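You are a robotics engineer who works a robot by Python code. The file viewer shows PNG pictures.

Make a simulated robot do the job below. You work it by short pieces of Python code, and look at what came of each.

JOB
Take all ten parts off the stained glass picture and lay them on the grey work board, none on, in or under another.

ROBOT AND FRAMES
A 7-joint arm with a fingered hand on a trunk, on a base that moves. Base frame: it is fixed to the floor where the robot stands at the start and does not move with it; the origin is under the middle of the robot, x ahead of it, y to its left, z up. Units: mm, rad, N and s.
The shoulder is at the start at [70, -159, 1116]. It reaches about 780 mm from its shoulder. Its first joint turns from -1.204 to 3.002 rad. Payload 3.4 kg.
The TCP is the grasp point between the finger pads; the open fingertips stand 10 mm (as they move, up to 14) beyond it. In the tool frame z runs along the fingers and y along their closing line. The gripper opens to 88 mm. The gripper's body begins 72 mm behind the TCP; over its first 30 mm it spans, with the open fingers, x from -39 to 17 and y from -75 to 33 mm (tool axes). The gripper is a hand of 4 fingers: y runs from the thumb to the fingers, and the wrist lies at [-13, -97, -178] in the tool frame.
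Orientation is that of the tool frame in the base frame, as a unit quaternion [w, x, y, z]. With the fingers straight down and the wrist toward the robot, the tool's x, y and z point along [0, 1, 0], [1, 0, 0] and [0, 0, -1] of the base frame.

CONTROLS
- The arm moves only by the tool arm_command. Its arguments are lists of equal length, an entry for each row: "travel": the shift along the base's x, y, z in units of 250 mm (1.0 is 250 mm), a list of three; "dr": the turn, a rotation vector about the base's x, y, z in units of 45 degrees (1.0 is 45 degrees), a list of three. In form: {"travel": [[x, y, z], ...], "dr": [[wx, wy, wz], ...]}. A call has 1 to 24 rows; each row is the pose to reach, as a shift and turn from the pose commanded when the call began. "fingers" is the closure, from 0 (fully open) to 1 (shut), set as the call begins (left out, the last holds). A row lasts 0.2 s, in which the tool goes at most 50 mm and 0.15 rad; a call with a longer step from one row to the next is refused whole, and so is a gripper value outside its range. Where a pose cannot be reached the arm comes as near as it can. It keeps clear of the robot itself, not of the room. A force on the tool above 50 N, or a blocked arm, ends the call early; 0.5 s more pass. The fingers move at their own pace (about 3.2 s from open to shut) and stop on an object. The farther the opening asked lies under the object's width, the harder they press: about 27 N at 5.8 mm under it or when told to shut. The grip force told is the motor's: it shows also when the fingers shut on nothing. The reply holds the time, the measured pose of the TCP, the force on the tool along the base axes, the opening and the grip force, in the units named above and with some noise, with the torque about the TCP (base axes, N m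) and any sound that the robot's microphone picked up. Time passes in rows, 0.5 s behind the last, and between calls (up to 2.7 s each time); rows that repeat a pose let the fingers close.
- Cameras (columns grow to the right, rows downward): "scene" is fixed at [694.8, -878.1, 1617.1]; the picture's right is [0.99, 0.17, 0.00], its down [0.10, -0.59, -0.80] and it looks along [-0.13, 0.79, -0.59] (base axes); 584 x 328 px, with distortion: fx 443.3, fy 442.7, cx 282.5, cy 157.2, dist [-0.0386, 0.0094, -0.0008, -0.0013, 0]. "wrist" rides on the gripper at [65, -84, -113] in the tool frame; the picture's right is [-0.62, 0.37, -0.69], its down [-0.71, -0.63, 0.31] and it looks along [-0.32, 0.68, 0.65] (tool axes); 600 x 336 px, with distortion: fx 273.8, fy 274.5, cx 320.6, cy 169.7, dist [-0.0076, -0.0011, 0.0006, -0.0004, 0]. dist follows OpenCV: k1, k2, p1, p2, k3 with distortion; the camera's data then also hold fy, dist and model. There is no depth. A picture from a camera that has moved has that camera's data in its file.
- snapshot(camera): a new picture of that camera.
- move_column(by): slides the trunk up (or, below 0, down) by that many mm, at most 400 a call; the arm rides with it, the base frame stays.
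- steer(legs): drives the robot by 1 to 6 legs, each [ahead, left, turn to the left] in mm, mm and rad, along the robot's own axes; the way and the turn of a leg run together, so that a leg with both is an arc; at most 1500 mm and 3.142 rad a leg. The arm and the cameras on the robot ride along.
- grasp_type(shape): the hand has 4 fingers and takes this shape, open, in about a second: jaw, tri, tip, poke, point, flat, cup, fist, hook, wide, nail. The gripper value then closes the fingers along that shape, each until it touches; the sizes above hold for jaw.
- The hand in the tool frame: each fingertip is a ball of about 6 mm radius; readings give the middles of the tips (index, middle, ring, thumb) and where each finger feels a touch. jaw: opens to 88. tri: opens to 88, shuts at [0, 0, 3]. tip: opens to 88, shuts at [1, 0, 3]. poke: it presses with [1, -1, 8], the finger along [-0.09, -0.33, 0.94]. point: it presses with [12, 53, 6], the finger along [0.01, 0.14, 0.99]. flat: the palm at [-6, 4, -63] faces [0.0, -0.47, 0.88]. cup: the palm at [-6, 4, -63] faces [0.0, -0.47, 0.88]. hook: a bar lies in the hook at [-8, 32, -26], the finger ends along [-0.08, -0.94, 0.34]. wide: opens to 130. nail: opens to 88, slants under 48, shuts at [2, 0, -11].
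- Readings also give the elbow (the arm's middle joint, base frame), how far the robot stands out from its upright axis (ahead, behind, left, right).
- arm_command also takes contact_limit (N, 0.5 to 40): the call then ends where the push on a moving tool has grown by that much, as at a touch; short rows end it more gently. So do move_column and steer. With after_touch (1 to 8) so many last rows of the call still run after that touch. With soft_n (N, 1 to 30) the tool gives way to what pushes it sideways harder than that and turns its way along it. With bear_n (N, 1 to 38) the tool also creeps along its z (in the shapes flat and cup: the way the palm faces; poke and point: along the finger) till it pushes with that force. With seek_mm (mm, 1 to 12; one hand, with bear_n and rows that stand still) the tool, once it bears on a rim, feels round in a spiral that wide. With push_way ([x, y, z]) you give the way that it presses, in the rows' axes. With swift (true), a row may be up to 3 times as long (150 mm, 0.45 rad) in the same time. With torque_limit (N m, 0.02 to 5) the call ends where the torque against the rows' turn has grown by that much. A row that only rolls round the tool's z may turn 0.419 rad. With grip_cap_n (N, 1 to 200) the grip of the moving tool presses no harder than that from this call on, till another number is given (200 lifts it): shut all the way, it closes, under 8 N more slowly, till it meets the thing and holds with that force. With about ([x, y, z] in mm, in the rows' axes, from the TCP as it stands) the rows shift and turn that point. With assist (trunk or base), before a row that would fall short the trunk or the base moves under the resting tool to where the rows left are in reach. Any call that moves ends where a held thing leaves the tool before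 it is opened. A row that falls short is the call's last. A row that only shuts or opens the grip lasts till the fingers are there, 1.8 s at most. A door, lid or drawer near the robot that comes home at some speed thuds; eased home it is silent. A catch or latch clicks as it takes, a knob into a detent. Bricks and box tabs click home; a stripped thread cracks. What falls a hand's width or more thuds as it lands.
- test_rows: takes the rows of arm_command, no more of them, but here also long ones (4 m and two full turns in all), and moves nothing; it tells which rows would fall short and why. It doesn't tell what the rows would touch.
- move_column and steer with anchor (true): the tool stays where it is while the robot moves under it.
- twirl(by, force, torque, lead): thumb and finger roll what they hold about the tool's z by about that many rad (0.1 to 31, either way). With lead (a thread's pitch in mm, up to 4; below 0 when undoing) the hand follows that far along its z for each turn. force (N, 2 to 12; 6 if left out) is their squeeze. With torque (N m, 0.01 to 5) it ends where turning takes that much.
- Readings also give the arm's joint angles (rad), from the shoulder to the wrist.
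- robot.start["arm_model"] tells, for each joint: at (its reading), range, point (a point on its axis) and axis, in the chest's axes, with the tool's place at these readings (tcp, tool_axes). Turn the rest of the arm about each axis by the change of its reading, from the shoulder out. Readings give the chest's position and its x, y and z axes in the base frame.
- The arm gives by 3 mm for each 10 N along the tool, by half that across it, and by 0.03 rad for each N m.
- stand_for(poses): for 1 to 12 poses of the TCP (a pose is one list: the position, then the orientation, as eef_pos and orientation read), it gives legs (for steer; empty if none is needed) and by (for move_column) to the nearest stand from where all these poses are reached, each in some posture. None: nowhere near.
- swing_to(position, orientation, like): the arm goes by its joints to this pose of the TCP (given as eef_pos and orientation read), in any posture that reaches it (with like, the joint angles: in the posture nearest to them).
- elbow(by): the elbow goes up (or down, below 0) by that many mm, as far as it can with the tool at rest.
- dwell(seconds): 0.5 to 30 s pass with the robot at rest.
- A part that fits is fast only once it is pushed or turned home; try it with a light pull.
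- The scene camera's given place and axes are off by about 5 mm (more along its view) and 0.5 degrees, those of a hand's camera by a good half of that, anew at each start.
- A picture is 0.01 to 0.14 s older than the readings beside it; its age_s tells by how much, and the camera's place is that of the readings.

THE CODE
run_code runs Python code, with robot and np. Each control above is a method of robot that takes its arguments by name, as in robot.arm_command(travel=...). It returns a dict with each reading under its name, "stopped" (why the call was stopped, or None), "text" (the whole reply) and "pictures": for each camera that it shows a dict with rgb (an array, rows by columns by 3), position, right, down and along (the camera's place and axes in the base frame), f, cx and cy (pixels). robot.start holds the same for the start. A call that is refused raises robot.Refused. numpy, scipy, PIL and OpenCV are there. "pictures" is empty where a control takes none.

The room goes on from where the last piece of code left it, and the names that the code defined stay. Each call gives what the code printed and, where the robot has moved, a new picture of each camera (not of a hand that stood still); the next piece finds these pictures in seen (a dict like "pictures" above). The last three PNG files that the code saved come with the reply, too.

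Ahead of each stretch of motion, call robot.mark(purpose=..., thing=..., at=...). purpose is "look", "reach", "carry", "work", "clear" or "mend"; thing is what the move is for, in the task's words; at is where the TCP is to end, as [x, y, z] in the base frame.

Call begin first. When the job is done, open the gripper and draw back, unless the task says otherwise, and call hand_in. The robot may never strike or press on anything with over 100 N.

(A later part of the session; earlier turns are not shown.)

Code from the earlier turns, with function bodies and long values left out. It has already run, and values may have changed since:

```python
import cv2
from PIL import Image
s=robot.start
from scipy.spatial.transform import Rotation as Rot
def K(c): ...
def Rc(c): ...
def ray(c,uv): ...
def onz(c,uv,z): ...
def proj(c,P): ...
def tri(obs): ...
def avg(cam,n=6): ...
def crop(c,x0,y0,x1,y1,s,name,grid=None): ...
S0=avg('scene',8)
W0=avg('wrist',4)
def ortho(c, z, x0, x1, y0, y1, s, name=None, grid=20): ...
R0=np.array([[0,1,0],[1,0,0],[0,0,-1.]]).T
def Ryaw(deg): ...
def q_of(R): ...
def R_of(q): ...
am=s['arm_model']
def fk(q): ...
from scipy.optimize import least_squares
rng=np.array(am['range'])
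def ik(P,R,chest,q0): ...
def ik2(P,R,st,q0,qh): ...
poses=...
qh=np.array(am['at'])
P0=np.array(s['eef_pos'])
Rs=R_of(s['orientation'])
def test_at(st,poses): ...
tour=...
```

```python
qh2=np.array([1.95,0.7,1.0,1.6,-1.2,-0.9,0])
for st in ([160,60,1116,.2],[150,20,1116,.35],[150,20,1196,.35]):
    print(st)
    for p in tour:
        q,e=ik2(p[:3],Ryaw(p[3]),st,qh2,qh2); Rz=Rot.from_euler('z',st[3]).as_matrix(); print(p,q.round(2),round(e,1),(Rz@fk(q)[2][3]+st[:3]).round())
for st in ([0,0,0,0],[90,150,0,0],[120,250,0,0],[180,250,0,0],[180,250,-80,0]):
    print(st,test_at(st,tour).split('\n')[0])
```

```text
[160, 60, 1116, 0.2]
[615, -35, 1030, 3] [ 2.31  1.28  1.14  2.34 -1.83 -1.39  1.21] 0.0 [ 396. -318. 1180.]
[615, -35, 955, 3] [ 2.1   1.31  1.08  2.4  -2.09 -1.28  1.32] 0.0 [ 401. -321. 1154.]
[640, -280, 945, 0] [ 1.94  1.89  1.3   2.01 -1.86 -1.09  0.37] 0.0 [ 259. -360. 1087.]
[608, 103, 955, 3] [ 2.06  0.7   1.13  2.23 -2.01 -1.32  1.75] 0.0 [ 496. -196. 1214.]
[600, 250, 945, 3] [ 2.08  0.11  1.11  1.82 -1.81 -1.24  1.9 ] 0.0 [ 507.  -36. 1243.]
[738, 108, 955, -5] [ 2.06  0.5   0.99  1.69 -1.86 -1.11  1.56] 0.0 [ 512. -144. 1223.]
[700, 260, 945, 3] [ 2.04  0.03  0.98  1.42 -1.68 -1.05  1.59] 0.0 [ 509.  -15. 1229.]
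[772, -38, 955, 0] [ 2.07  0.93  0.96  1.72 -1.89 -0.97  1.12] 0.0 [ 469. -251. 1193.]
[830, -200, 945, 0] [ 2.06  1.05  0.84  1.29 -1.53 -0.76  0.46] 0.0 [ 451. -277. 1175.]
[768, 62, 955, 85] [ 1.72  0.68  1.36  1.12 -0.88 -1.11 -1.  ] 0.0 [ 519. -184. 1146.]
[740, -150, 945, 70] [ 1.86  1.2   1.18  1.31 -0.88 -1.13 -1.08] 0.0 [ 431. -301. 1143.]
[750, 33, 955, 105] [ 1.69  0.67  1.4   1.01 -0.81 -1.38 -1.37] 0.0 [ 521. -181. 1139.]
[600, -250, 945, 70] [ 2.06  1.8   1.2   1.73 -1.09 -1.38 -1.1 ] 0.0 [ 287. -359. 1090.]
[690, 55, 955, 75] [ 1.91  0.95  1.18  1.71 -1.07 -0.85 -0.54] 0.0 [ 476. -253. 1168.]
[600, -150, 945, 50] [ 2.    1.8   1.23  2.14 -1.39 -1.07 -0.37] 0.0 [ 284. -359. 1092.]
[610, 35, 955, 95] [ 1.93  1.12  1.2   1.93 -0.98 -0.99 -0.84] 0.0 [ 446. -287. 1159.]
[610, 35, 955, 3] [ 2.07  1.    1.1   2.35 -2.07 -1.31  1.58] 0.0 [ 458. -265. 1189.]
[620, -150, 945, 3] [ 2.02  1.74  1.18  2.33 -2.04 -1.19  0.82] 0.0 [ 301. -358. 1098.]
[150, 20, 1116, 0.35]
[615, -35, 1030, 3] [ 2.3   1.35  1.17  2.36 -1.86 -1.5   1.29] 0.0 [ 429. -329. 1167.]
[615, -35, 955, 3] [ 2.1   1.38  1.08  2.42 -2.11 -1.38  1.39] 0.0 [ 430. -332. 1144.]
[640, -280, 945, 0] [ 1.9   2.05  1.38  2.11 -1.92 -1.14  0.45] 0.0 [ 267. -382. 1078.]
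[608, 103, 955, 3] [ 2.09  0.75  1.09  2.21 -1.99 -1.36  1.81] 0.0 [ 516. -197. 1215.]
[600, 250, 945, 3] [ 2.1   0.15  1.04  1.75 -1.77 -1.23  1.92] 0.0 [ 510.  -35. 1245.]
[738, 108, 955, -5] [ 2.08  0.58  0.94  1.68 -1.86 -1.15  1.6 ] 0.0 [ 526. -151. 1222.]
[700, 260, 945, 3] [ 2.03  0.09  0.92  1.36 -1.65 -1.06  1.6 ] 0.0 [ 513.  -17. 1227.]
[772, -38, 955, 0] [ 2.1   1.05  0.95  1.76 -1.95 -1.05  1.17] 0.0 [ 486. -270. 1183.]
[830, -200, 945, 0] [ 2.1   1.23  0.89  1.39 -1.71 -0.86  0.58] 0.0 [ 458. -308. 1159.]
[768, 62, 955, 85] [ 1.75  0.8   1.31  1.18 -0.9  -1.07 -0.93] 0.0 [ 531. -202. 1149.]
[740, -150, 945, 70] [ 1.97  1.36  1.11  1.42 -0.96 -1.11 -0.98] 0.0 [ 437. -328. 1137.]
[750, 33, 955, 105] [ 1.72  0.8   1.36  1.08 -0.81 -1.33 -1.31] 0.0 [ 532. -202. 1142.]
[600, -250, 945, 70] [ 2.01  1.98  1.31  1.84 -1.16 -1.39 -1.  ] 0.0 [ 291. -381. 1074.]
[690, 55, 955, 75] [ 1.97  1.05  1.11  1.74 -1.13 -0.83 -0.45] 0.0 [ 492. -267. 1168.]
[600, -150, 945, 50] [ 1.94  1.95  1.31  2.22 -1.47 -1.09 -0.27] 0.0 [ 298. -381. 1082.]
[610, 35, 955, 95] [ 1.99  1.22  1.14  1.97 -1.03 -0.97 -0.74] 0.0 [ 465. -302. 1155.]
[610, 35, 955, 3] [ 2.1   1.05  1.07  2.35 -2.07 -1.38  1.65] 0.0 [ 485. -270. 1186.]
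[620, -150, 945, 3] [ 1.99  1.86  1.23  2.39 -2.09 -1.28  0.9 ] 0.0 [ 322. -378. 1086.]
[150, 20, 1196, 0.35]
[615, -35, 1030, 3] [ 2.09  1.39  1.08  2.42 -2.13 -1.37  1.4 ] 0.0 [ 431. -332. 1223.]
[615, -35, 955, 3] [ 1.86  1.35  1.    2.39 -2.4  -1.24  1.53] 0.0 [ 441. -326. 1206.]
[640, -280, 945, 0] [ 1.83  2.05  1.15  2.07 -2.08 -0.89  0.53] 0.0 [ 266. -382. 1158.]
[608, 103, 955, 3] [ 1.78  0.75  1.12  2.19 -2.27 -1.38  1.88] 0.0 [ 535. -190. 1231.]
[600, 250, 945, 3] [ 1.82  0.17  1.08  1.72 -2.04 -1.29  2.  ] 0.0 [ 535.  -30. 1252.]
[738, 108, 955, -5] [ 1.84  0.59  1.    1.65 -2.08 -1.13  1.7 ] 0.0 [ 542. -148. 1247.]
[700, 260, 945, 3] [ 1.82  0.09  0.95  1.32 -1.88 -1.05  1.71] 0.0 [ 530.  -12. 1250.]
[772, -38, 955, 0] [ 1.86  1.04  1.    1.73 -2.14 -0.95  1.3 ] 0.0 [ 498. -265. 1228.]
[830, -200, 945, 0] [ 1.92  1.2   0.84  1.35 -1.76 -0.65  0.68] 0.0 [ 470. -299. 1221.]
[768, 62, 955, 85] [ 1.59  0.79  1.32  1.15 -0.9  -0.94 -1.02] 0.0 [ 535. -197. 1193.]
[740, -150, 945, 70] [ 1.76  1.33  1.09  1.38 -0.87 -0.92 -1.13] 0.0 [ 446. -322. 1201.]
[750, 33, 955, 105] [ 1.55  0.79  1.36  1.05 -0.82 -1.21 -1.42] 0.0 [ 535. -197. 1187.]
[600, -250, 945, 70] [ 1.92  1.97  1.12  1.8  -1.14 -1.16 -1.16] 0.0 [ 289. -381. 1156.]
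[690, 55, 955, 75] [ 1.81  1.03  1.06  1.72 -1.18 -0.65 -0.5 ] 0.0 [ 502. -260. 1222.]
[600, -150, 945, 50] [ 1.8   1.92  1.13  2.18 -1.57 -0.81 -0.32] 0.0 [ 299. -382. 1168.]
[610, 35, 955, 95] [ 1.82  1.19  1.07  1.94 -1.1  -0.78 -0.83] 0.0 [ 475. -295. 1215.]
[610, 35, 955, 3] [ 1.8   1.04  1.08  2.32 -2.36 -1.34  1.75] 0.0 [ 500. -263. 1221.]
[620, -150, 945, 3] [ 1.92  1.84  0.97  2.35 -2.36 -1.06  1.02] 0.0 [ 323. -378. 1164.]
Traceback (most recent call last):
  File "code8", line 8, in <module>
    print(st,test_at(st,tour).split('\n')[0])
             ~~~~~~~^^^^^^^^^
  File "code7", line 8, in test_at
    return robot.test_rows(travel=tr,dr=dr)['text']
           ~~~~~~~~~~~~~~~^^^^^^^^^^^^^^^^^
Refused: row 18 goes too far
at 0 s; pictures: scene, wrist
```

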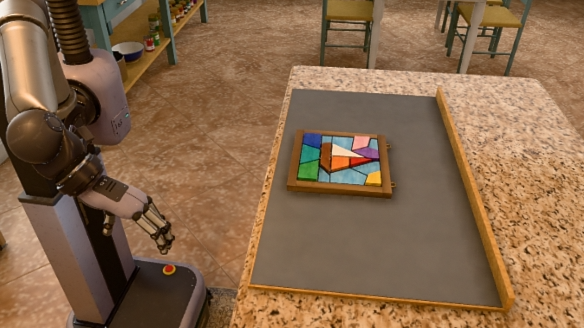

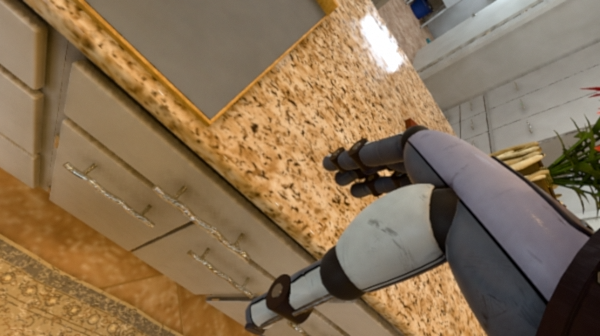

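```python
for st in ([90,150,0,0],[120,250,0,0],[180,250,0,0],[180,200,80,0.1]):
    print(st,test_at(st,tour[:15]).split('\n')[0])
st=[150,60,1116,.2]
qg,e=ik2([610,-35,1035],Ryaw(3),st,qh2,qh2);Rz=Rot.from_euler('z',st[3]).as_matrix()
print(qg.round(2))
for t in np.linspace(0,1,9):
    p,r,pts=fk(qh+(qg-qh)*t); print((Rz@p+st[:3]).round(),(Rz@r)[:,2].round(2),(Rz@pts[3]+st[:3]).round())
```

```text
[90, 150, 0, 0] would fall short: row 4, 5, 9, 10, 11, 12, 13 (row 4: the arm would meet the robot's body; short by 18.0 mm and 0.0 rad; another posture of the arm reaches the last pose; with assist the robot looks for a place from which the rows are in reach)
[120, 250, 0, 0] would fall short: row 9, 10, 11, 12, 13, 14, 15 (row 9: joint 7 at its end (1 is at the shoulder); short by 124.0 mm and 0.0 rad; another posture of the arm reaches the last pose; with assist the robot looks for a place from which the rows are in reach)
[180, 250, 0, 0] would fall short: row 5, 6, 7, 9, 10, 11, 12, 13, 14, 15 (row 5: the arm would meet the robot's body; short by 95.0 mm and 0.0 rad; another posture of the arm reaches the last pose; with assist the robot looks for a place from which the rows are in reach)
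[180, 200, 80, 0.1] would fall short: row 4, 5, 6, 7, 8, 9, 10, 11, 12, 13, 14, 15 (row 4: the arm would meet the robot's body; short by 25.0 mm and 0.0 rad; another posture of the arm reaches the last pose; with assist the robot looks for a place from which the rows are in reach)
[ 2.32  1.26  1.14  2.31 -1.81 -1.39  1.2 ]
[ 629. -305. 1127.] [-0. -0. -1.] [ 331. -140. 1379.]
[ 603. -221. 1035.] [-0.38  0.14 -0.91] [ 359. -166. 1361.]
[ 558. -155.  982.] [-0.67  0.12 -0.73] [ 382. -190. 1339.]
[ 518. -112.  955.] [-0.81 -0.02 -0.58] [ 399. -213. 1314.]
[496. -85. 943.] [-0.83 -0.17 -0.53] [ 410. -235. 1288.]
[497. -66. 939.] [-0.75 -0.28 -0.6 ] [ 415. -256. 1261.]
[522. -49. 947.] [-0.59 -0.28 -0.75] [ 412. -277. 1234.]
[563. -35. 977.] [-0.35 -0.18 -0.92] [ 403. -297. 1208.]
[ 610.  -35. 1035.] [-0. -0. -1.] [ 387. -316. 1183.]
at 0 s; pictures: scene, wrist
```

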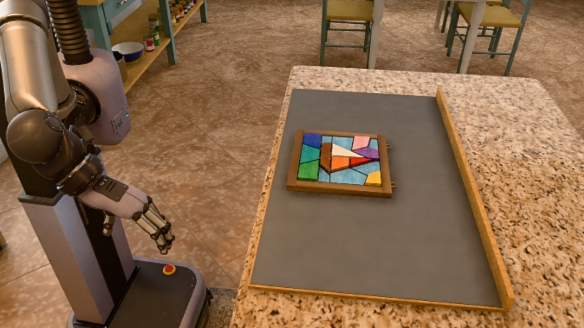

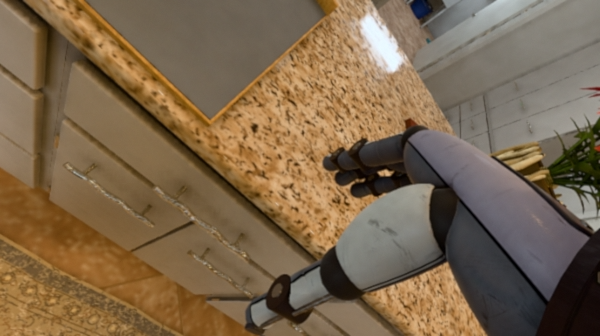

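```python
st=[150,60,1116,.2]
tgt=np.array([600,-35,1060.])
qg,e=ik2(tgt,Ryaw(3),st,qh2,qh2)
Pl=Rz.T@(tgt-[150,60,0]); Rl=Rz.T@Ryaw(3)
robot.mark(purpose='reach',thing='green part',at=[614,-35,955])
r=robot.swing_to(position=Pl.tolist(),orientation=q_of(Rl),like=qg.tolist())
print(r['text'])
```

```text
time_s: 4.2
eef_pos: [422.5, -182.7, 1058.7]
orientation: [-0.003, 0.757, 0.654, 0.0]
wrist_force: [-0.6, 0.1, 0.4]
wrist_torque: [0.01, 0.03, 0.0]
gripper_width: 87.6
grip_force: 0.1
shape: jaw
fingertips: [[4.9, 49.1, 2.6], [-9.2, 50.6, 3.5], [-23.0, 50.2, 0.2], [0.1, -49.8, 1.4]]
joint angles: [2.44, 1.241, 1.115, 2.309, -1.717, -1.419, 1.189]
elbow: [152.7, -417.6, 1196.3]
trunk travel left (down, up): [-739.0, 101.0]
robot x, y, heading: [0.6, 2.4, -0.001]
stands out: [486.0, 225.0, 223.0, 485.0]
chest position: [0.3, -1.1, 1116.2]
chest axes: [[1.0, 0.0, -0.0002], [0.0, 1.0, 0.0014], [0.0002, -0.0014, 1.0]]
at 4 s; pictures: scene, wrist
```

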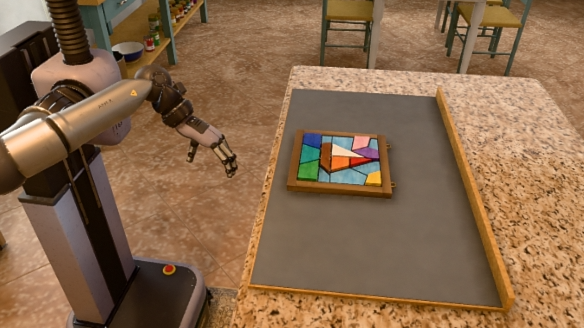

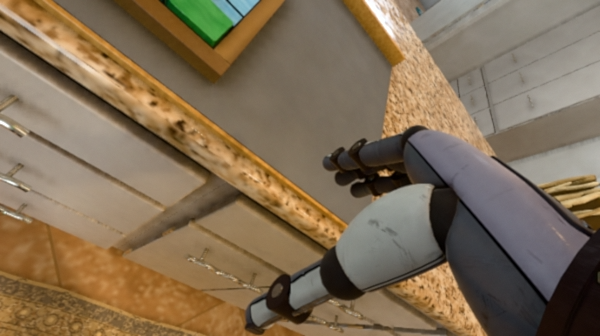

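```python
W1=avg('wrist',3); S1=avg('scene',4)
v=Rot.from_euler('z',-.1).as_matrix()@np.array([150,60,0])
r=robot.steer(legs=[[float(v[0]),float(v[1]),0.2]])
print(r['text'])
W2j=avg('wrist',3)
r=robot.grasp_type(shape='nail')
print(r['text'])
W2=avg('wrist',4); S2=avg('scene',4); r2=r
crop(W2,0,0,600,336,3,'a.png',20)
```

```text
time_s: 6.2
eef_pos: [599.9, -35.3, 1060.3]
orientation: [0.0, 0.688, 0.726, 0.0]
wrist_force: [0.6, 0.3, 0.1]
wrist_torque: [-0.03, -0.01, -0.01]
gripper_width: 87.6
grip_force: 0.0
shape: jaw
fingertips: [[4.9, 49.1, 2.6], [-9.2, 50.6, 3.5], [-23.0, 50.2, 0.2], [0.1, -49.8, 1.4]]
joint angles: [2.442, 1.241, 1.115, 2.314, -1.721, -1.424, 1.192]
elbow: [379.9, -319.7, 1195.0]
trunk travel left (down, up): [-739.0, 101.0]
robot x, y, heading: [148.1, 62.2, 0.204]
stands out: [484.0, 240.0, 258.0, 485.0]
chest position: [150.0, 57.5, 1115.8]
chest axes: [[0.9803, 0.1975, 0.0002], [-0.1975, 0.9803, 0.0016], [0.0001, -0.0016, 1.0]]
time_s: 7.1
eef_pos: [600.5, -35.9, 1059.8]
orientation: [0.0, 0.688, 0.726, 0.0]
wrist_force: [0.1, -0.2, 0.8]
wrist_torque: [-0.04, -0.02, 0.02]
gripper_width: 86.0
grip_force: 0.1
shape: nail
fingertips: [[0.2, 48.6, 2.7], [-7.4, -2.9, -38.1], [-21.2, -6.2, -45.5], [0.1, -49.8, 1.4]]
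joint angles: [2.442, 1.241, 1.115, 2.314, -1.721, -1.422, 1.192]
elbow: [379.9, -319.7, 1195.0]
trunk travel left (down, up): [-739.0, 101.0]
robot x, y, heading: [148.2, 62.2, 0.204]
stands out: [478.0, 240.0, 258.0, 485.0]
chest position: [150.4, 57.8, 1115.8]
chest axes: [[0.9803, 0.1975, -0.0002], [-0.1975, 0.9803, 0.0015], [0.0005, -0.0014, 1.0]]
at 7 s; pictures: scene, wrist, a.png
```

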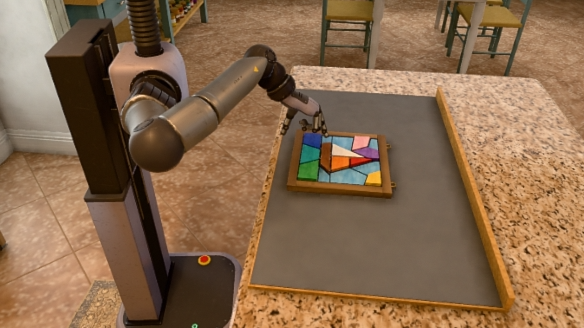

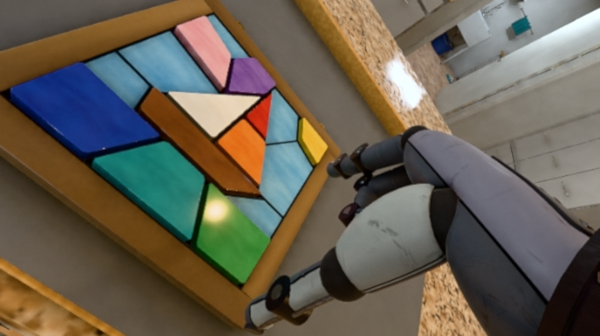

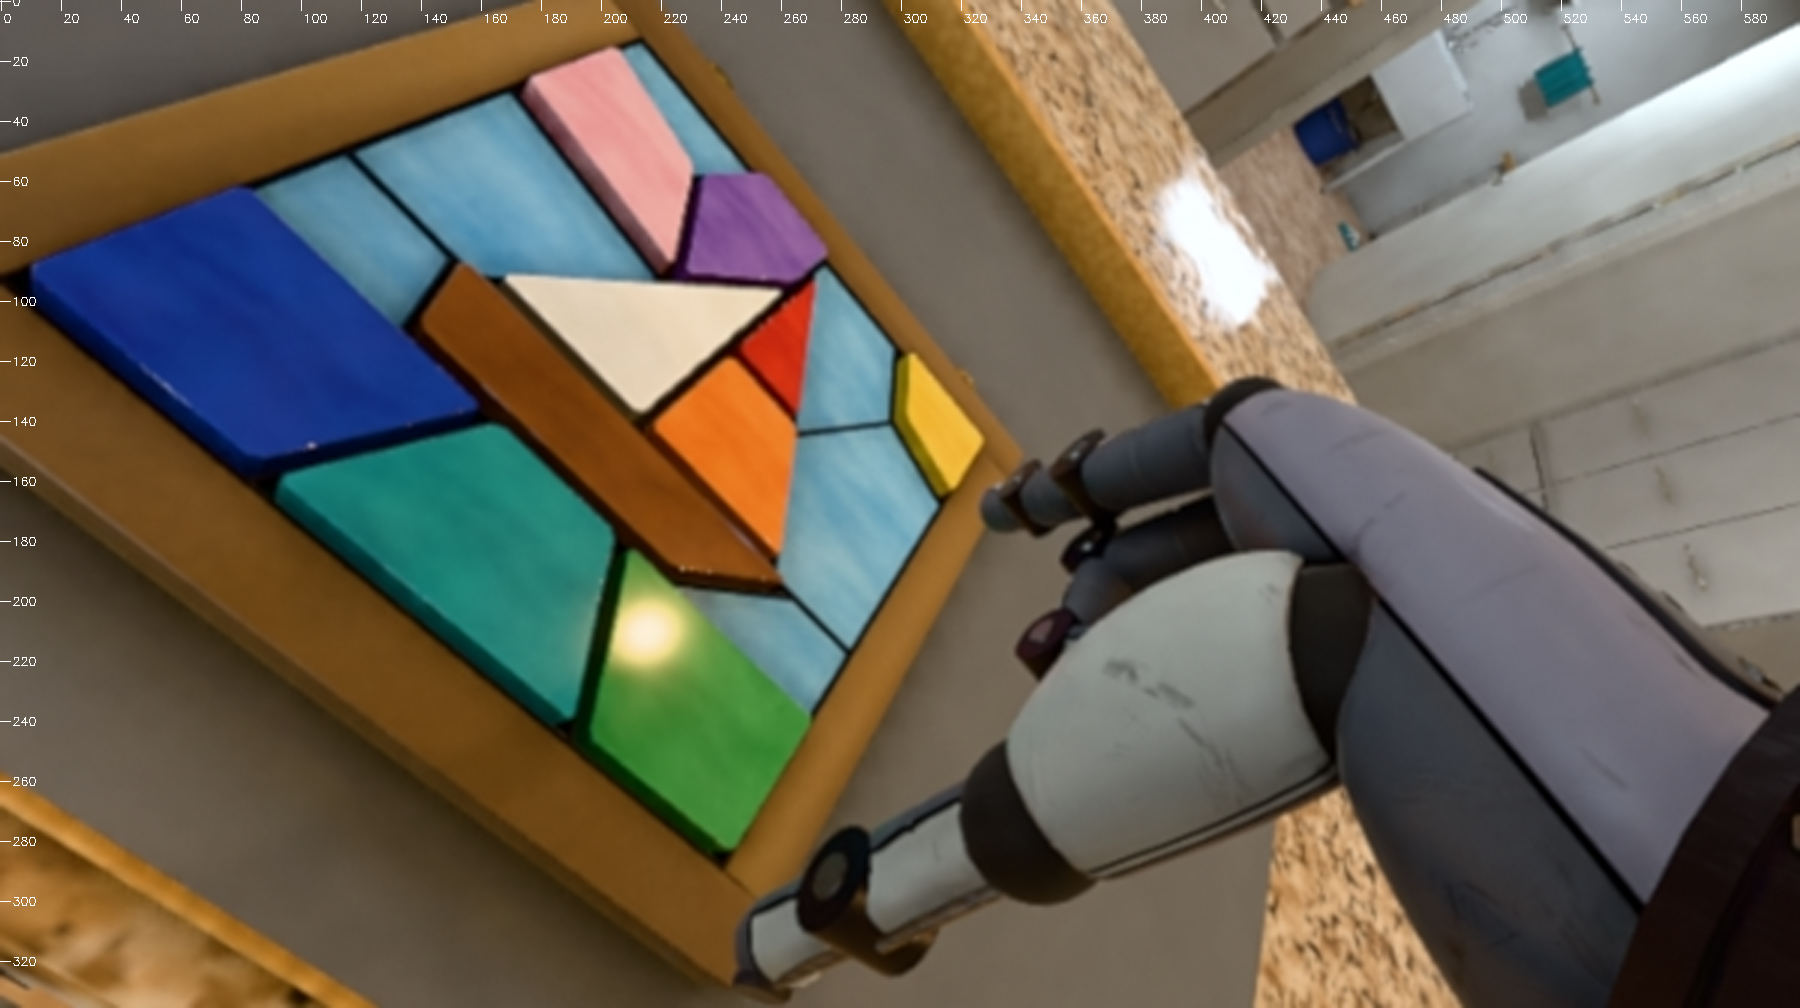

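```python
pairs=[((331.8,142.7),(167,91)),((331.3,155),(213,138)),((365,156.7),(262,95.8)),((330.6,169.2),(259,186)),((348.5,156.2),(243.5,118.3)),((354.2,135.2),(175.5,25)),((369.5,135.8),(205.3,14.8)),((380.6,182.8),(327.6,146)),((380,170.2),(303.8,116.8)),((315.8,177.8),(270.5,238)),((297.3,176.8),(245,283))]
for a,b in pairs: print(tri([(S0,a),(W2,b)]))
def tips(r):
    R=R_of(r['orientation']);return np.array(r['eef_pos'])+np.array(r['fingertips'])@R.T
print(proj(W2,tips(r2)),proj(S2,tips(r2)))
ortho(W2,951,550,830,-100,170,4.5,'a.png',10)
crop(S2,265,85,345,150,12,'b.png',10)
```

```text
(array([661.25536404,  86.07946298, 954.42263108]), [array([-0.8,  0.6]), array([ 1.3, -2.8])])
(array([664.33728413,  33.58805251, 953.09749144]), [array([-0.7,  0.5]), array([ 1.1, -2.2])])
(array([749.01463422,  38.05562038, 954.39339791]), [array([-0.6,  0.7]), array([ 0.8, -1.9])])
(array([666.56865269, -27.17998008, 954.26354487]), [array([-1.1,  0.7]), array([ 1.4, -2.9])])
(array([707.06967592,  31.41757085, 955.08731627]), [array([-1. ,  0.9]), array([ 1.3, -2.9])])
(array([718.7686403 , 135.45547598, 952.01848664]), [array([-0.5,  0.6]), array([ 0.7, -2.3])])
(array([759.52098538, 136.50424647, 953.56783438]), [array([-0.5,  0.8]), array([ 0.7, -2.4])])
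(array([786.70050795, -60.61535303, 955.29896727]), [array([-0.7,  0.7]), array([ 0.8, -1.6])])
(array([785.79057581, -11.6506362 , 954.2700584 ]), [array([-0.7,  0.8]), array([ 0.9, -1.9])])
(array([635.19089049, -67.53624335, 956.41064313]), [array([-1. ,  0.4]), array([ 1.2, -2.5])])
(array([591.06674937, -71.29491137, 956.82172047]), [array([-1.2,  0.3]), array([ 1.7, -3.7])])
[[334.06343049 164.78432357]
 [369.97440387 216.5744593 ]
 [397.80300124 238.48580911]
 [261.78018053 302.03526275]] [[324.44465766 135.17388515]
 [302.10477865 120.29614278]
 [300.19561257 120.62776447]
 [281.52447349 132.02478171]]
at 7 s; pictures: a.png, b.png
```

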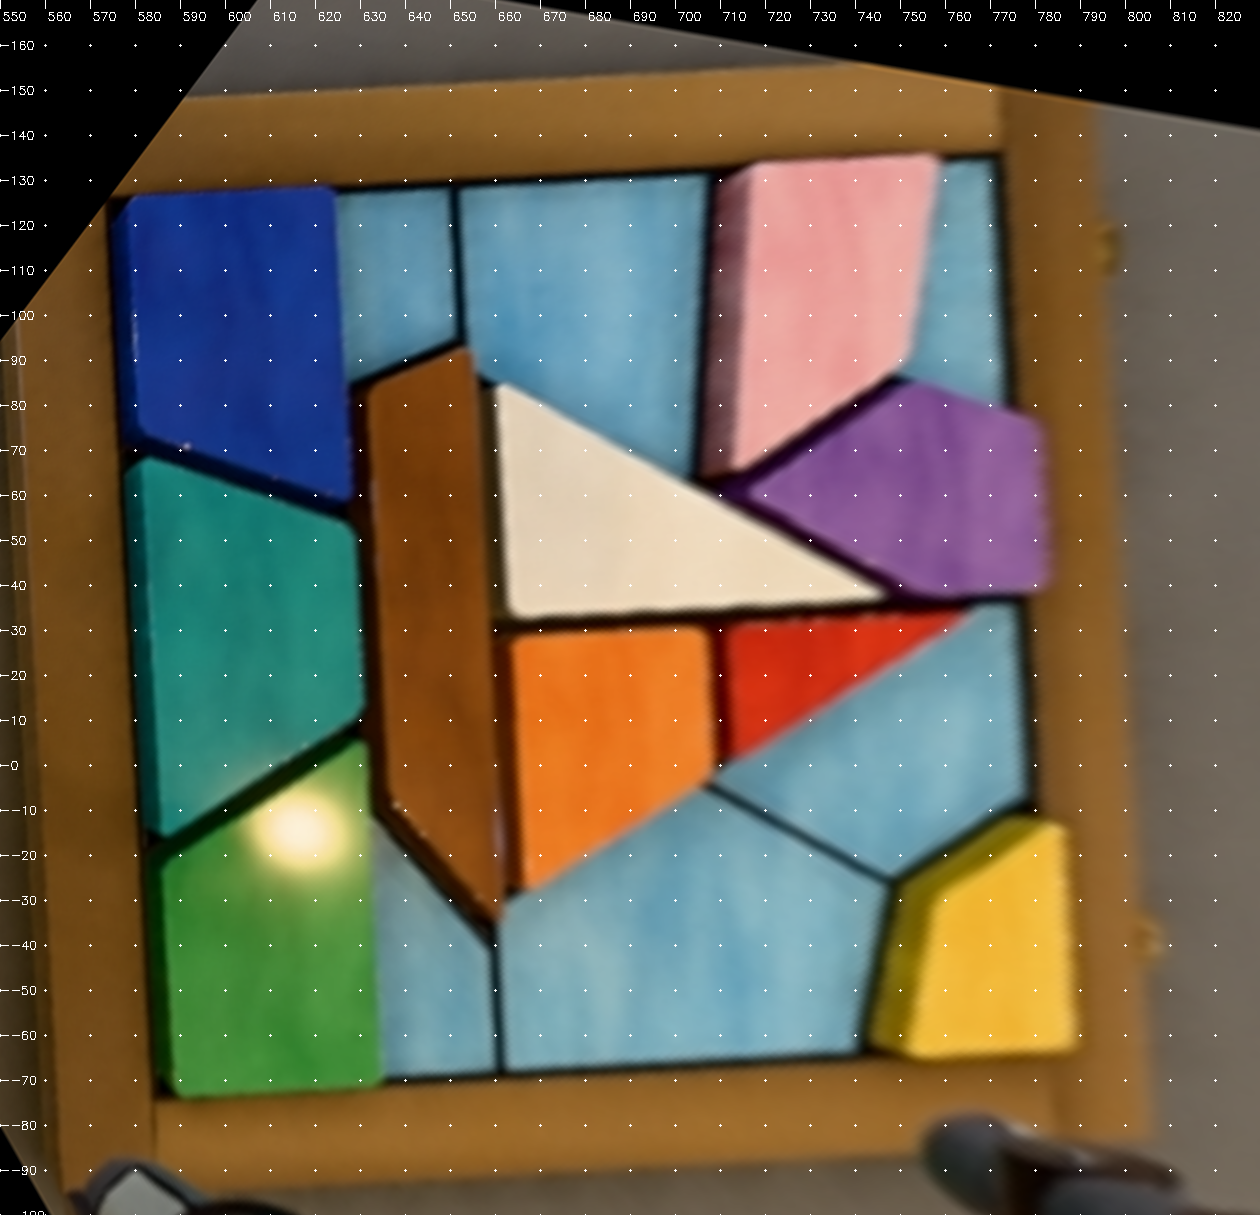

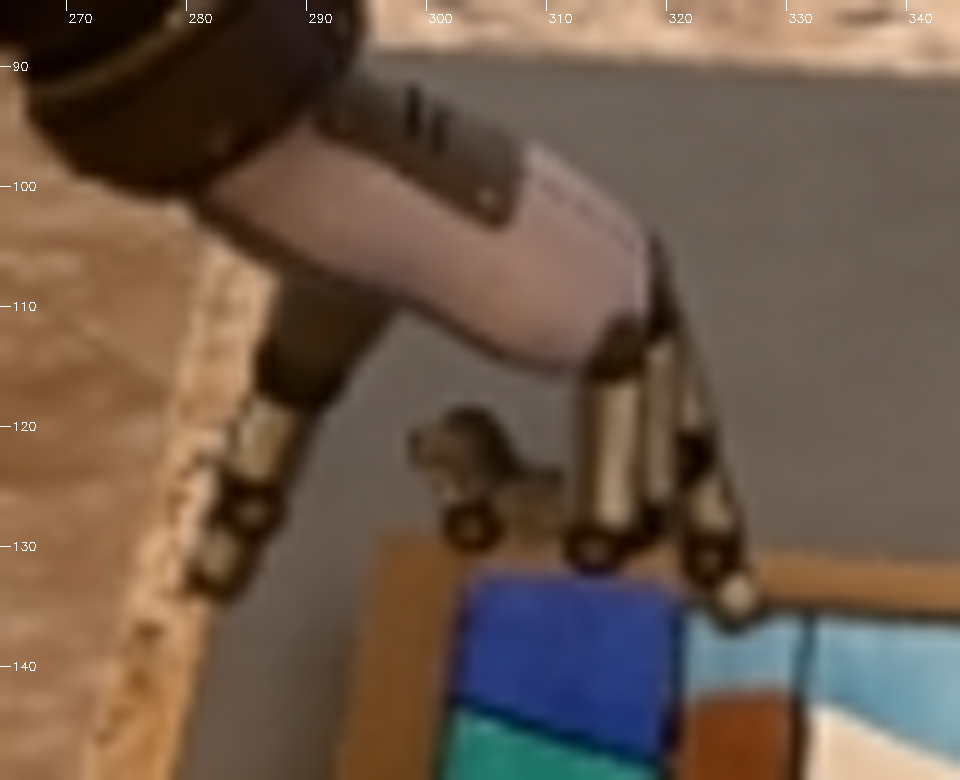

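```python
def overlay_tips(c,r,box,sc,idx=(0,3),rad=6):
    x0,y0,x1,y1=box
    im=cv2.resize(c['rgb'][y0:y1,x0:x1],None,fx=sc,fy=sc,interpolation=cv2.INTER_CUBIC)
    im=np.clip(255*(im/255.)**0.7,0,255).astype(np.uint8)
    for i in idx:
        P=tips(r)[i]; d=P-c['position'];d/=np.linalg.norm(d);a=np.cross(d,[0,0,1]);a/=np.linalg.norm(a);b=np.cross(d,a)
        pts=proj(c,[P+rad*(np.cos(t)*a+np.sin(t)*b) for t in np.linspace(0,2*np.pi,30)]+[P])
        for u,v in pts: cv2.circle(im,(int((u-x0+.5)*sc),int((v-y0+.5)*sc)),1,(255,0,0),-1)
    return im
Image.fromarray(np.hstack([overlay_tips(W2,r2,(315,135,385,195),10),overlay_tips(W2,r2,(232,276,302,336),10)])).save('a.png')
rj=dict(r2);rj['fingertips']=s['fingertips']
Image.fromarray(np.hstack([overlay_tips(W0,s,(315,140,385,200),10,(0,1,2,3)),overlay_tips(W0,s,(232,276,302,336),10)])).save('b.png')
```

```text
at 7 s; pictures: a.png, b.png
```

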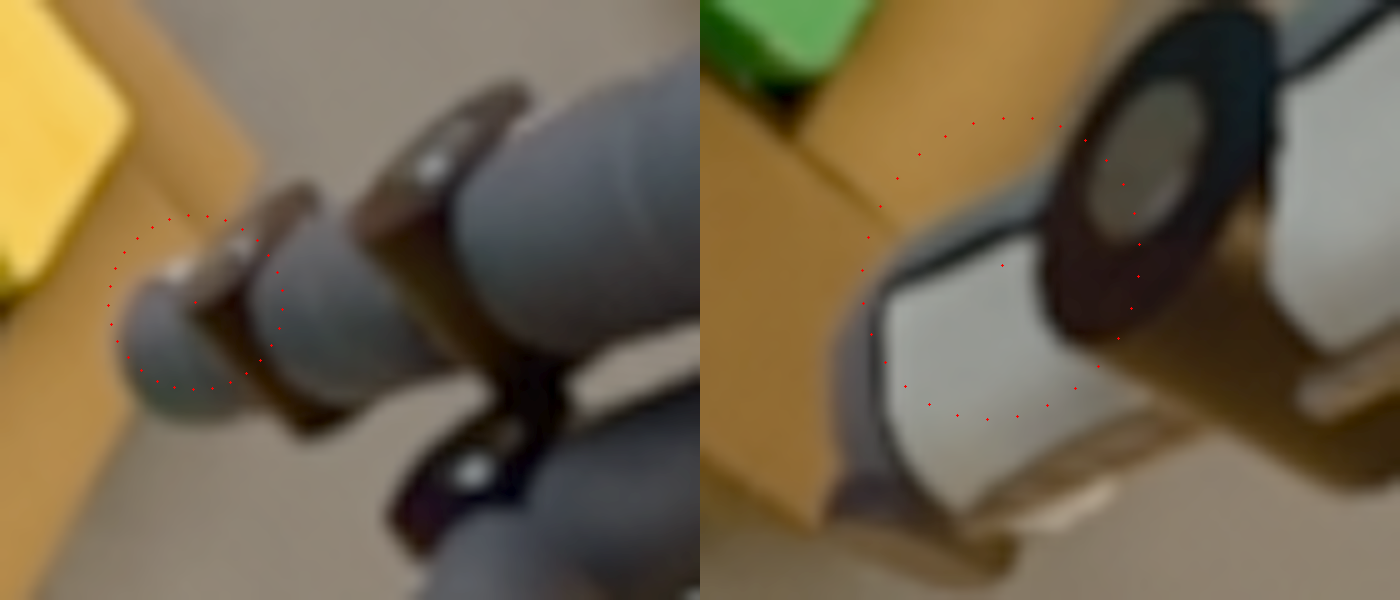

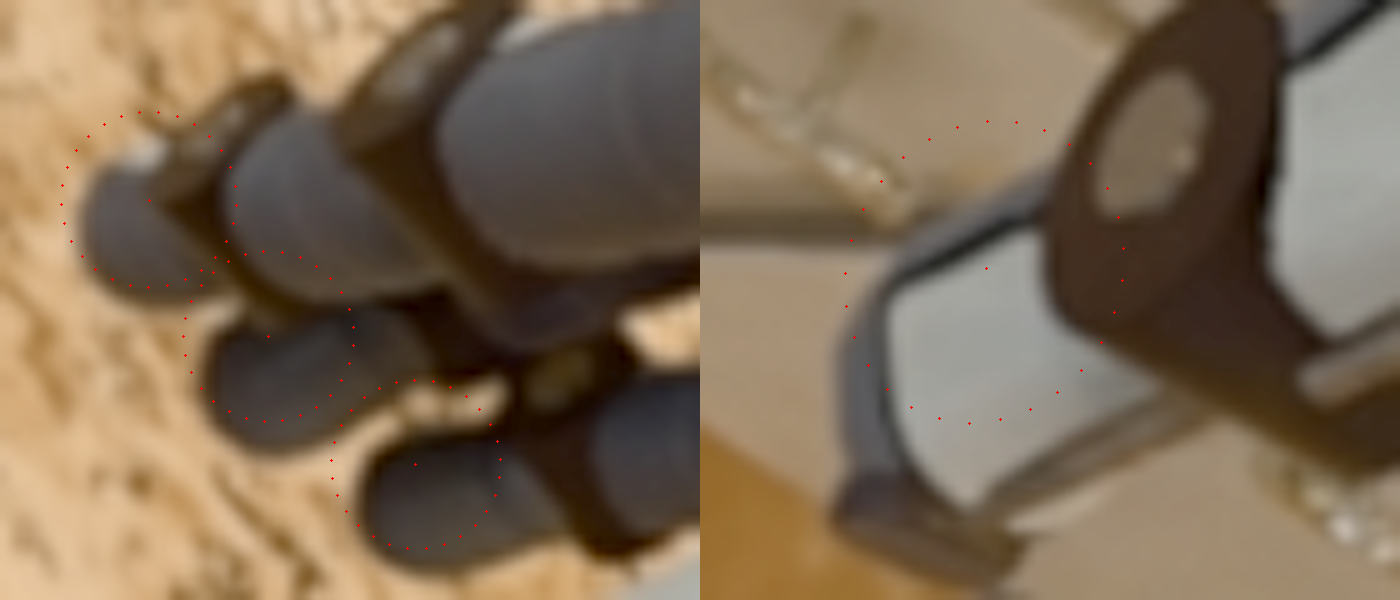

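```python
rr=robot.snapshot(camera='wrist');print(rr.keys(),rr['text'])
def cam_in_tool(c,r):
    R=R_of(r['orientation']);return R.T@(c['position']-np.array(r['eef_pos'])),Rc(c)@R
print(cam_in_tool(W2,r2),cam_in_tool(s['pictures']['wrist'],s))
print([robot.snapshot(camera='wrist')['pictures']['wrist']['position'] for i in range(5)])
```

```text
dict_keys(['stopped', 'text', 'taken', 'pictures']) taken
(array([  65.01995842,  -86.1321369 , -113.1       ]), array([[-0.61856602,  0.36801106, -0.69422183],
       [-0.71508862, -0.62981118,  0.30329216],
       [-0.3256138 ,  0.68403636,  0.65274031]])) (array([  64.46095325,  -85.66095325, -113.68789116]), array([[-0.61917618,  0.36916036, -0.69306672],
       [-0.71513981, -0.62964461,  0.30351724],
       [-0.32433919,  0.68357025,  0.65386222]]))
[array([ 511. ,   24.4, 1172.9]), array([ 511. ,   24.4, 1172.9]), array([ 511. ,   24.4, 1172.9]), array([ 511. ,   24.4, 1172.9]), array([ 511. ,   24.4, 1172.9])]
at 7 s; pictures: none, as the robot has not moved
```

```python
CT=[cam_in_tool(W2,r2),cam_in_tool(s['pictures']['wrist'],s)]
def mount():
    p=np.mean([c[0] for c in CT],0);M=np.mean([c[1] for c in CT],0);u,_,vt=np.linalg.svd(M);return p,u@vt
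def tool_of(c):
    p,M=mount();R=Rc(c).T@M;return c['position']-R@p,R
def fix(c,x):
    d=dict(c);M=Rc(c);d['position']=c['position']+M.T@x[:3]
    M2=Rot.from_rotvec(x[3:6]).as_matrix()@M;d['right'],d['down'],d['along']=M2;return d
def tp(c,t):
    P,R=tool_of(c);return P+R@np.array(t)
tipobs=[(W0,[4.9,49.1,2.6],(330.5,162.3),.7),(W0,[-9.2,50.6,3.5],(342.5,177.3),.7),(W0,[-23,50.2,.2],(357.8,189.5),.7),(W2,[.2,48.6,2.7],(334.3,169.6),.7),(W2,[.1,-49.8,1.4],(258.5,311.5),3)]
stips=[(S2,W2,[.2,48.6,2.7],(325.8,134.5),.6),(S2,W2,[.1,-49.8,1.4],(282.7,132),.6)]
tracks=[dict(z='top',obs=[('s',S0,a),('w',W2,b)]) for a,b in pairs]
tracks+=[dict(z='board',obs=[('s',S0,a),('w',W0,b)]) for a,b in [((250.2,283),(209.8,118.3)),((502,307),(325.3,14.2))]]
def BA(tracks,verbose=True):
    zs=sorted({t['z'] for t in tracks})
    P=np.array([tri([(c,uv) for k,c,uv in t['obs']])[0] for t in tracks])
    x0=np.r_[np.zeros(12),[np.mean([p[2] for p,t in zip(P,tracks) if t['z']==z]) for z in zs],P[:,:2].ravel()]
    def f(x):
        xw,xs=x[:6],x[6:12];res=[xw[:3]/2.5,xw[3:]/.005,xs[:3]/[4,4,7],xs[3:]/.008]
        for c,t,uv,sg in tipobs: res.append((proj(fix(c,xw),tp(c,t))[0]-uv)/sg)
        for cs,c,t,uv,sg in stips: res.append((proj(fix(cs,xs),tp(c,t))[0]-uv)/sg)
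        cache={}
        for i,t in enumerate(tracks):
            p=np.r_[x[12+len(zs)+2*i:][:2],x[12+zs.index(t['z'])]]
            for k,c,uv in t['obs']:
                if id(c) not in cache: cache[id(c)]=fix(c,xw if k=='w' else xs)
                res.append((proj(cache[id(c)],p)[0]-uv)/(.7 if k=='w' else .4))
        return np.concatenate(res)
    o=least_squares(f,x0,x_scale=np.r_[1,1,1,.003,.003,.003,1,1,1,.003,.003,.003,np.ones(len(x0)-12)],loss='soft_l1')
    sd=np.sqrt(np.diag(np.linalg.inv(o.jac.T@o.jac)))
    if verbose: print(o.x[:6].round(4),o.x[6:12].round(4),dict(zip(zs,zip(o.x[12:].round(1),sd[12:].round(1)))),np.sqrt(np.mean(o.fun**2)),o.fun[12:12+2*len(tipobs)+2*len(stips)].round(1))
    return o.x[:6],o.x[6:12],dict(zip(zs,o.x[12:]))
XW,XS,Z=BA(tracks)
ortho(fix(W2,XW),Z['top'],550,830,-100,170,4.5,'a.png',10)
def pose():
    return tool_of(robot.snapshot(camera='wrist')['pictures']['wrist'])
from scipy.spatial.transform import Slerp
def rows(way,R1=None,step=40,nmin=2,turn=(0,1),ease=True,blend=25,start=None):
    P,R=start or pose(); pts=[P]+[np.array(w,float) for w in way]
    dense=[pts[0]]
    for i in range(1,len(pts)-1):
        a,b,c=pts[i-1:i+2];la=np.linalg.norm(b-a);lc=np.linalg.norm(c-b)
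        p0=b+(a-b)*min(blend/la,.5);p2=b+(c-b)*min(blend/lc,.5)
        dense+=[(1-t)**2*p0+2*t*(1-t)*b+t*t*p2 for t in np.linspace(0,1,9)]
    dense=np.array(dense+[pts[-1]]);L=np.r_[0,np.cumsum(np.linalg.norm(np.diff(dense,axis=0),axis=1))]
    rv=np.zeros(3) if R1 is None else Rot.from_matrix(R1@R.T).as_rotvec()
    for n in range(nmin,25):
        t=np.arange(0,n+1)/n
        u=.35*t+.65*(3*t*t-2*t**3) if ease else t
        Q=np.array([np.interp(u*L[-1],L,dense[:,k]) for k in range(3)]).T
        w=np.clip((t-turn[0])/(turn[1]-turn[0]),0,1)
        if np.linalg.norm(np.diff(Q,axis=0),axis=1).max()<=step and np.diff(w).max()*np.linalg.norm(rv)<=.14: break
    return dict(travel=((Q[1:]-P)/250).tolist(),dr=(w[1:,None]*rv/(np.pi/4)).tolist())
def show(r):
    c=robot.snapshot(camera='wrist')['pictures']['wrist']
    print('stopped',r['stopped'],'| pose',tool_of(c)[0].round(1))
    print('; '.join(l for l in r['text'].split('\n') if not l.startswith(('chest','stands','robot x','trunk','orientation'))))
def go(way,R1=None,step=40,nmin=2,turn=(0,1),ease=True,blend=25,**kw):
    r=robot.arm_command(**rows(way,R1,step,nmin,turn,ease,blend),**kw)
    if 'wrist' in r['pictures']: CT.append(cam_in_tool(r['pictures']['wrist'],r))
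    show(r);return r
```

```text
[-4.6840e-01 -2.6707e+00  1.8428e+00 -3.0000e-04 -4.0000e-04 -1.7000e-03] [1.289e-01 5.065e-01 1.623e+00 6.000e-04 2.900e-03 3.900e-03] {'board': (np.float64(929.0), np.float64(2.3)), 'top': (np.float64(955.3), np.float64(1.0))} 0.47555499914930427 [ 0.   1.5  0.1 -0.5 -0.5  0.4  0.1 -1.1  0.9 -0.3 -0.1  0.5  0.1 -0.8]
at 7 s; pictures: a.png
```

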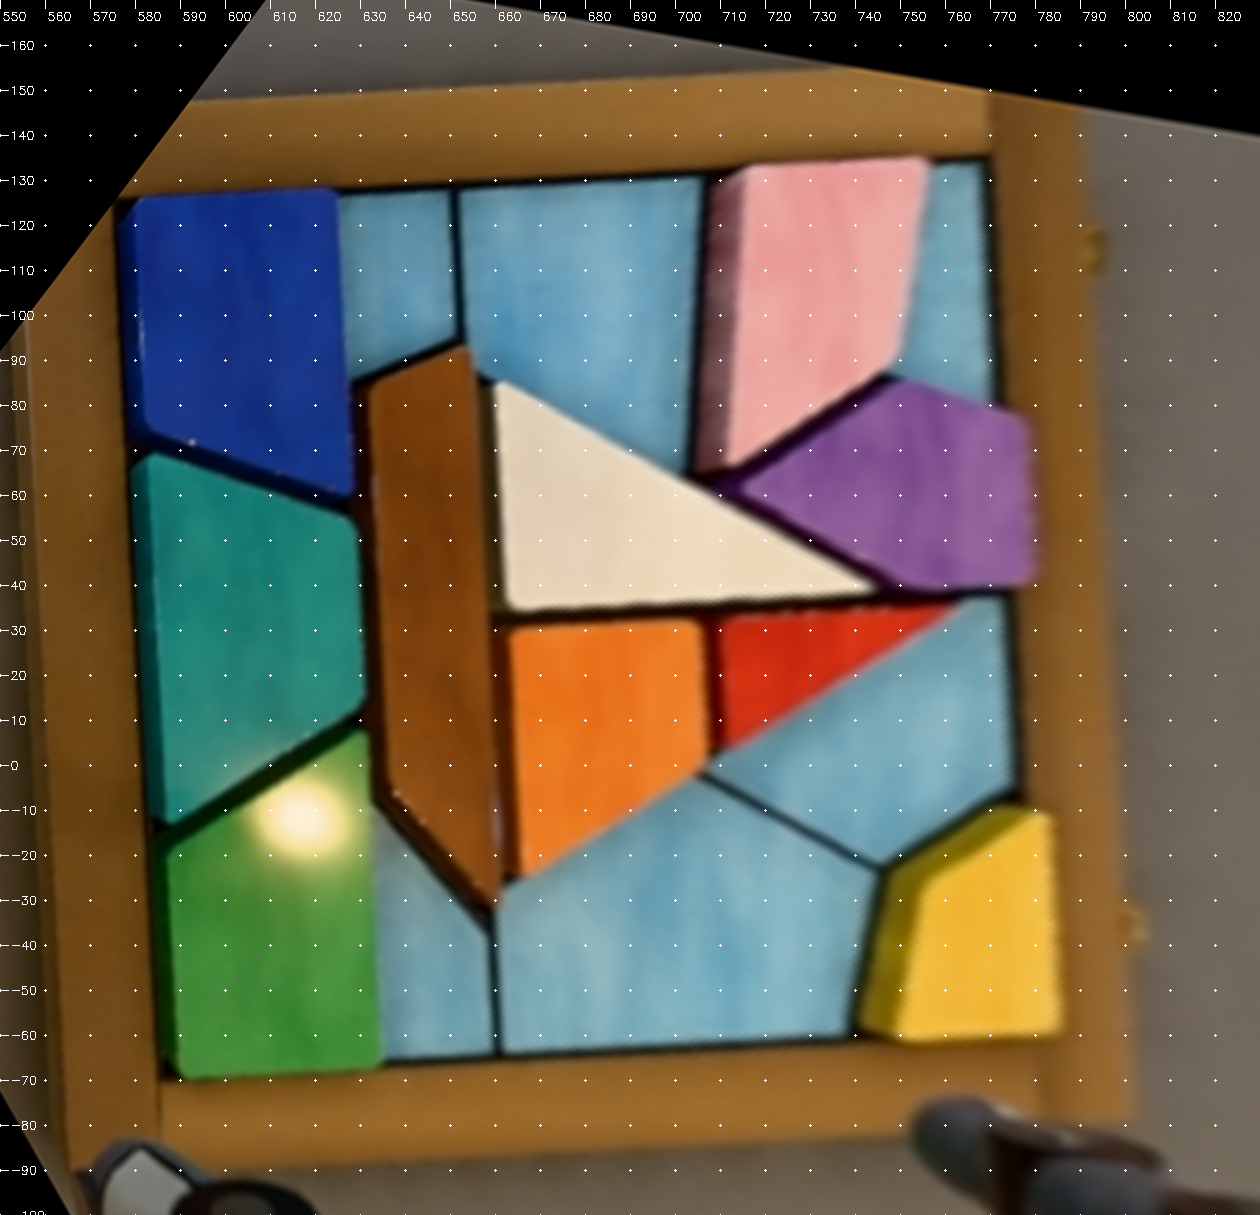

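```python
robot.mark(purpose='reach',thing='green part',at=[611,-36,956])
r=go([[611,-36,985]],Ryaw(2.9),step=25,nmin=5,fingers=0.32)
W3=avg('wrist',3);S3=avg('scene',4);r3=r
ortho(fix(W3,XW),Z['top'],550,830,-100,170,4.5,'a.png',10)
Image.fromarray(overlay_tips(fix(W3,XW),r,(100,0,450,336),4)).save('b.png')
crop(S3,275,115,355,180,12,'c.png',10)
```

```text
stopped None | pose [611.  -37.5 984.6]
time_s: 8.8; eef_pos: [609.4, -38.0, 985.1]; wrist_force: [-0.8, -0.3, 0.9]; wrist_torque: [0.01, -0.02, -0.04]; gripper_width: 59.9; grip_force: 0.2; shape: nail; fingertips: [[-0.1, 36.0, -3.2], [-8.4, -2.8, -39.8], [-20.6, -5.9, -46.1], [0.2, -36.1, -5.2]]; joint angles: [2.309, 1.269, 0.974, 2.37, -1.963, -1.286, 1.285]; elbow: [387.7, -319.2, 1173.4]; joints allow a turn about the tool's z of: [1.92, -4.014]
at 9 s; pictures: scene, wrist, a.png, b.png, c.png
```

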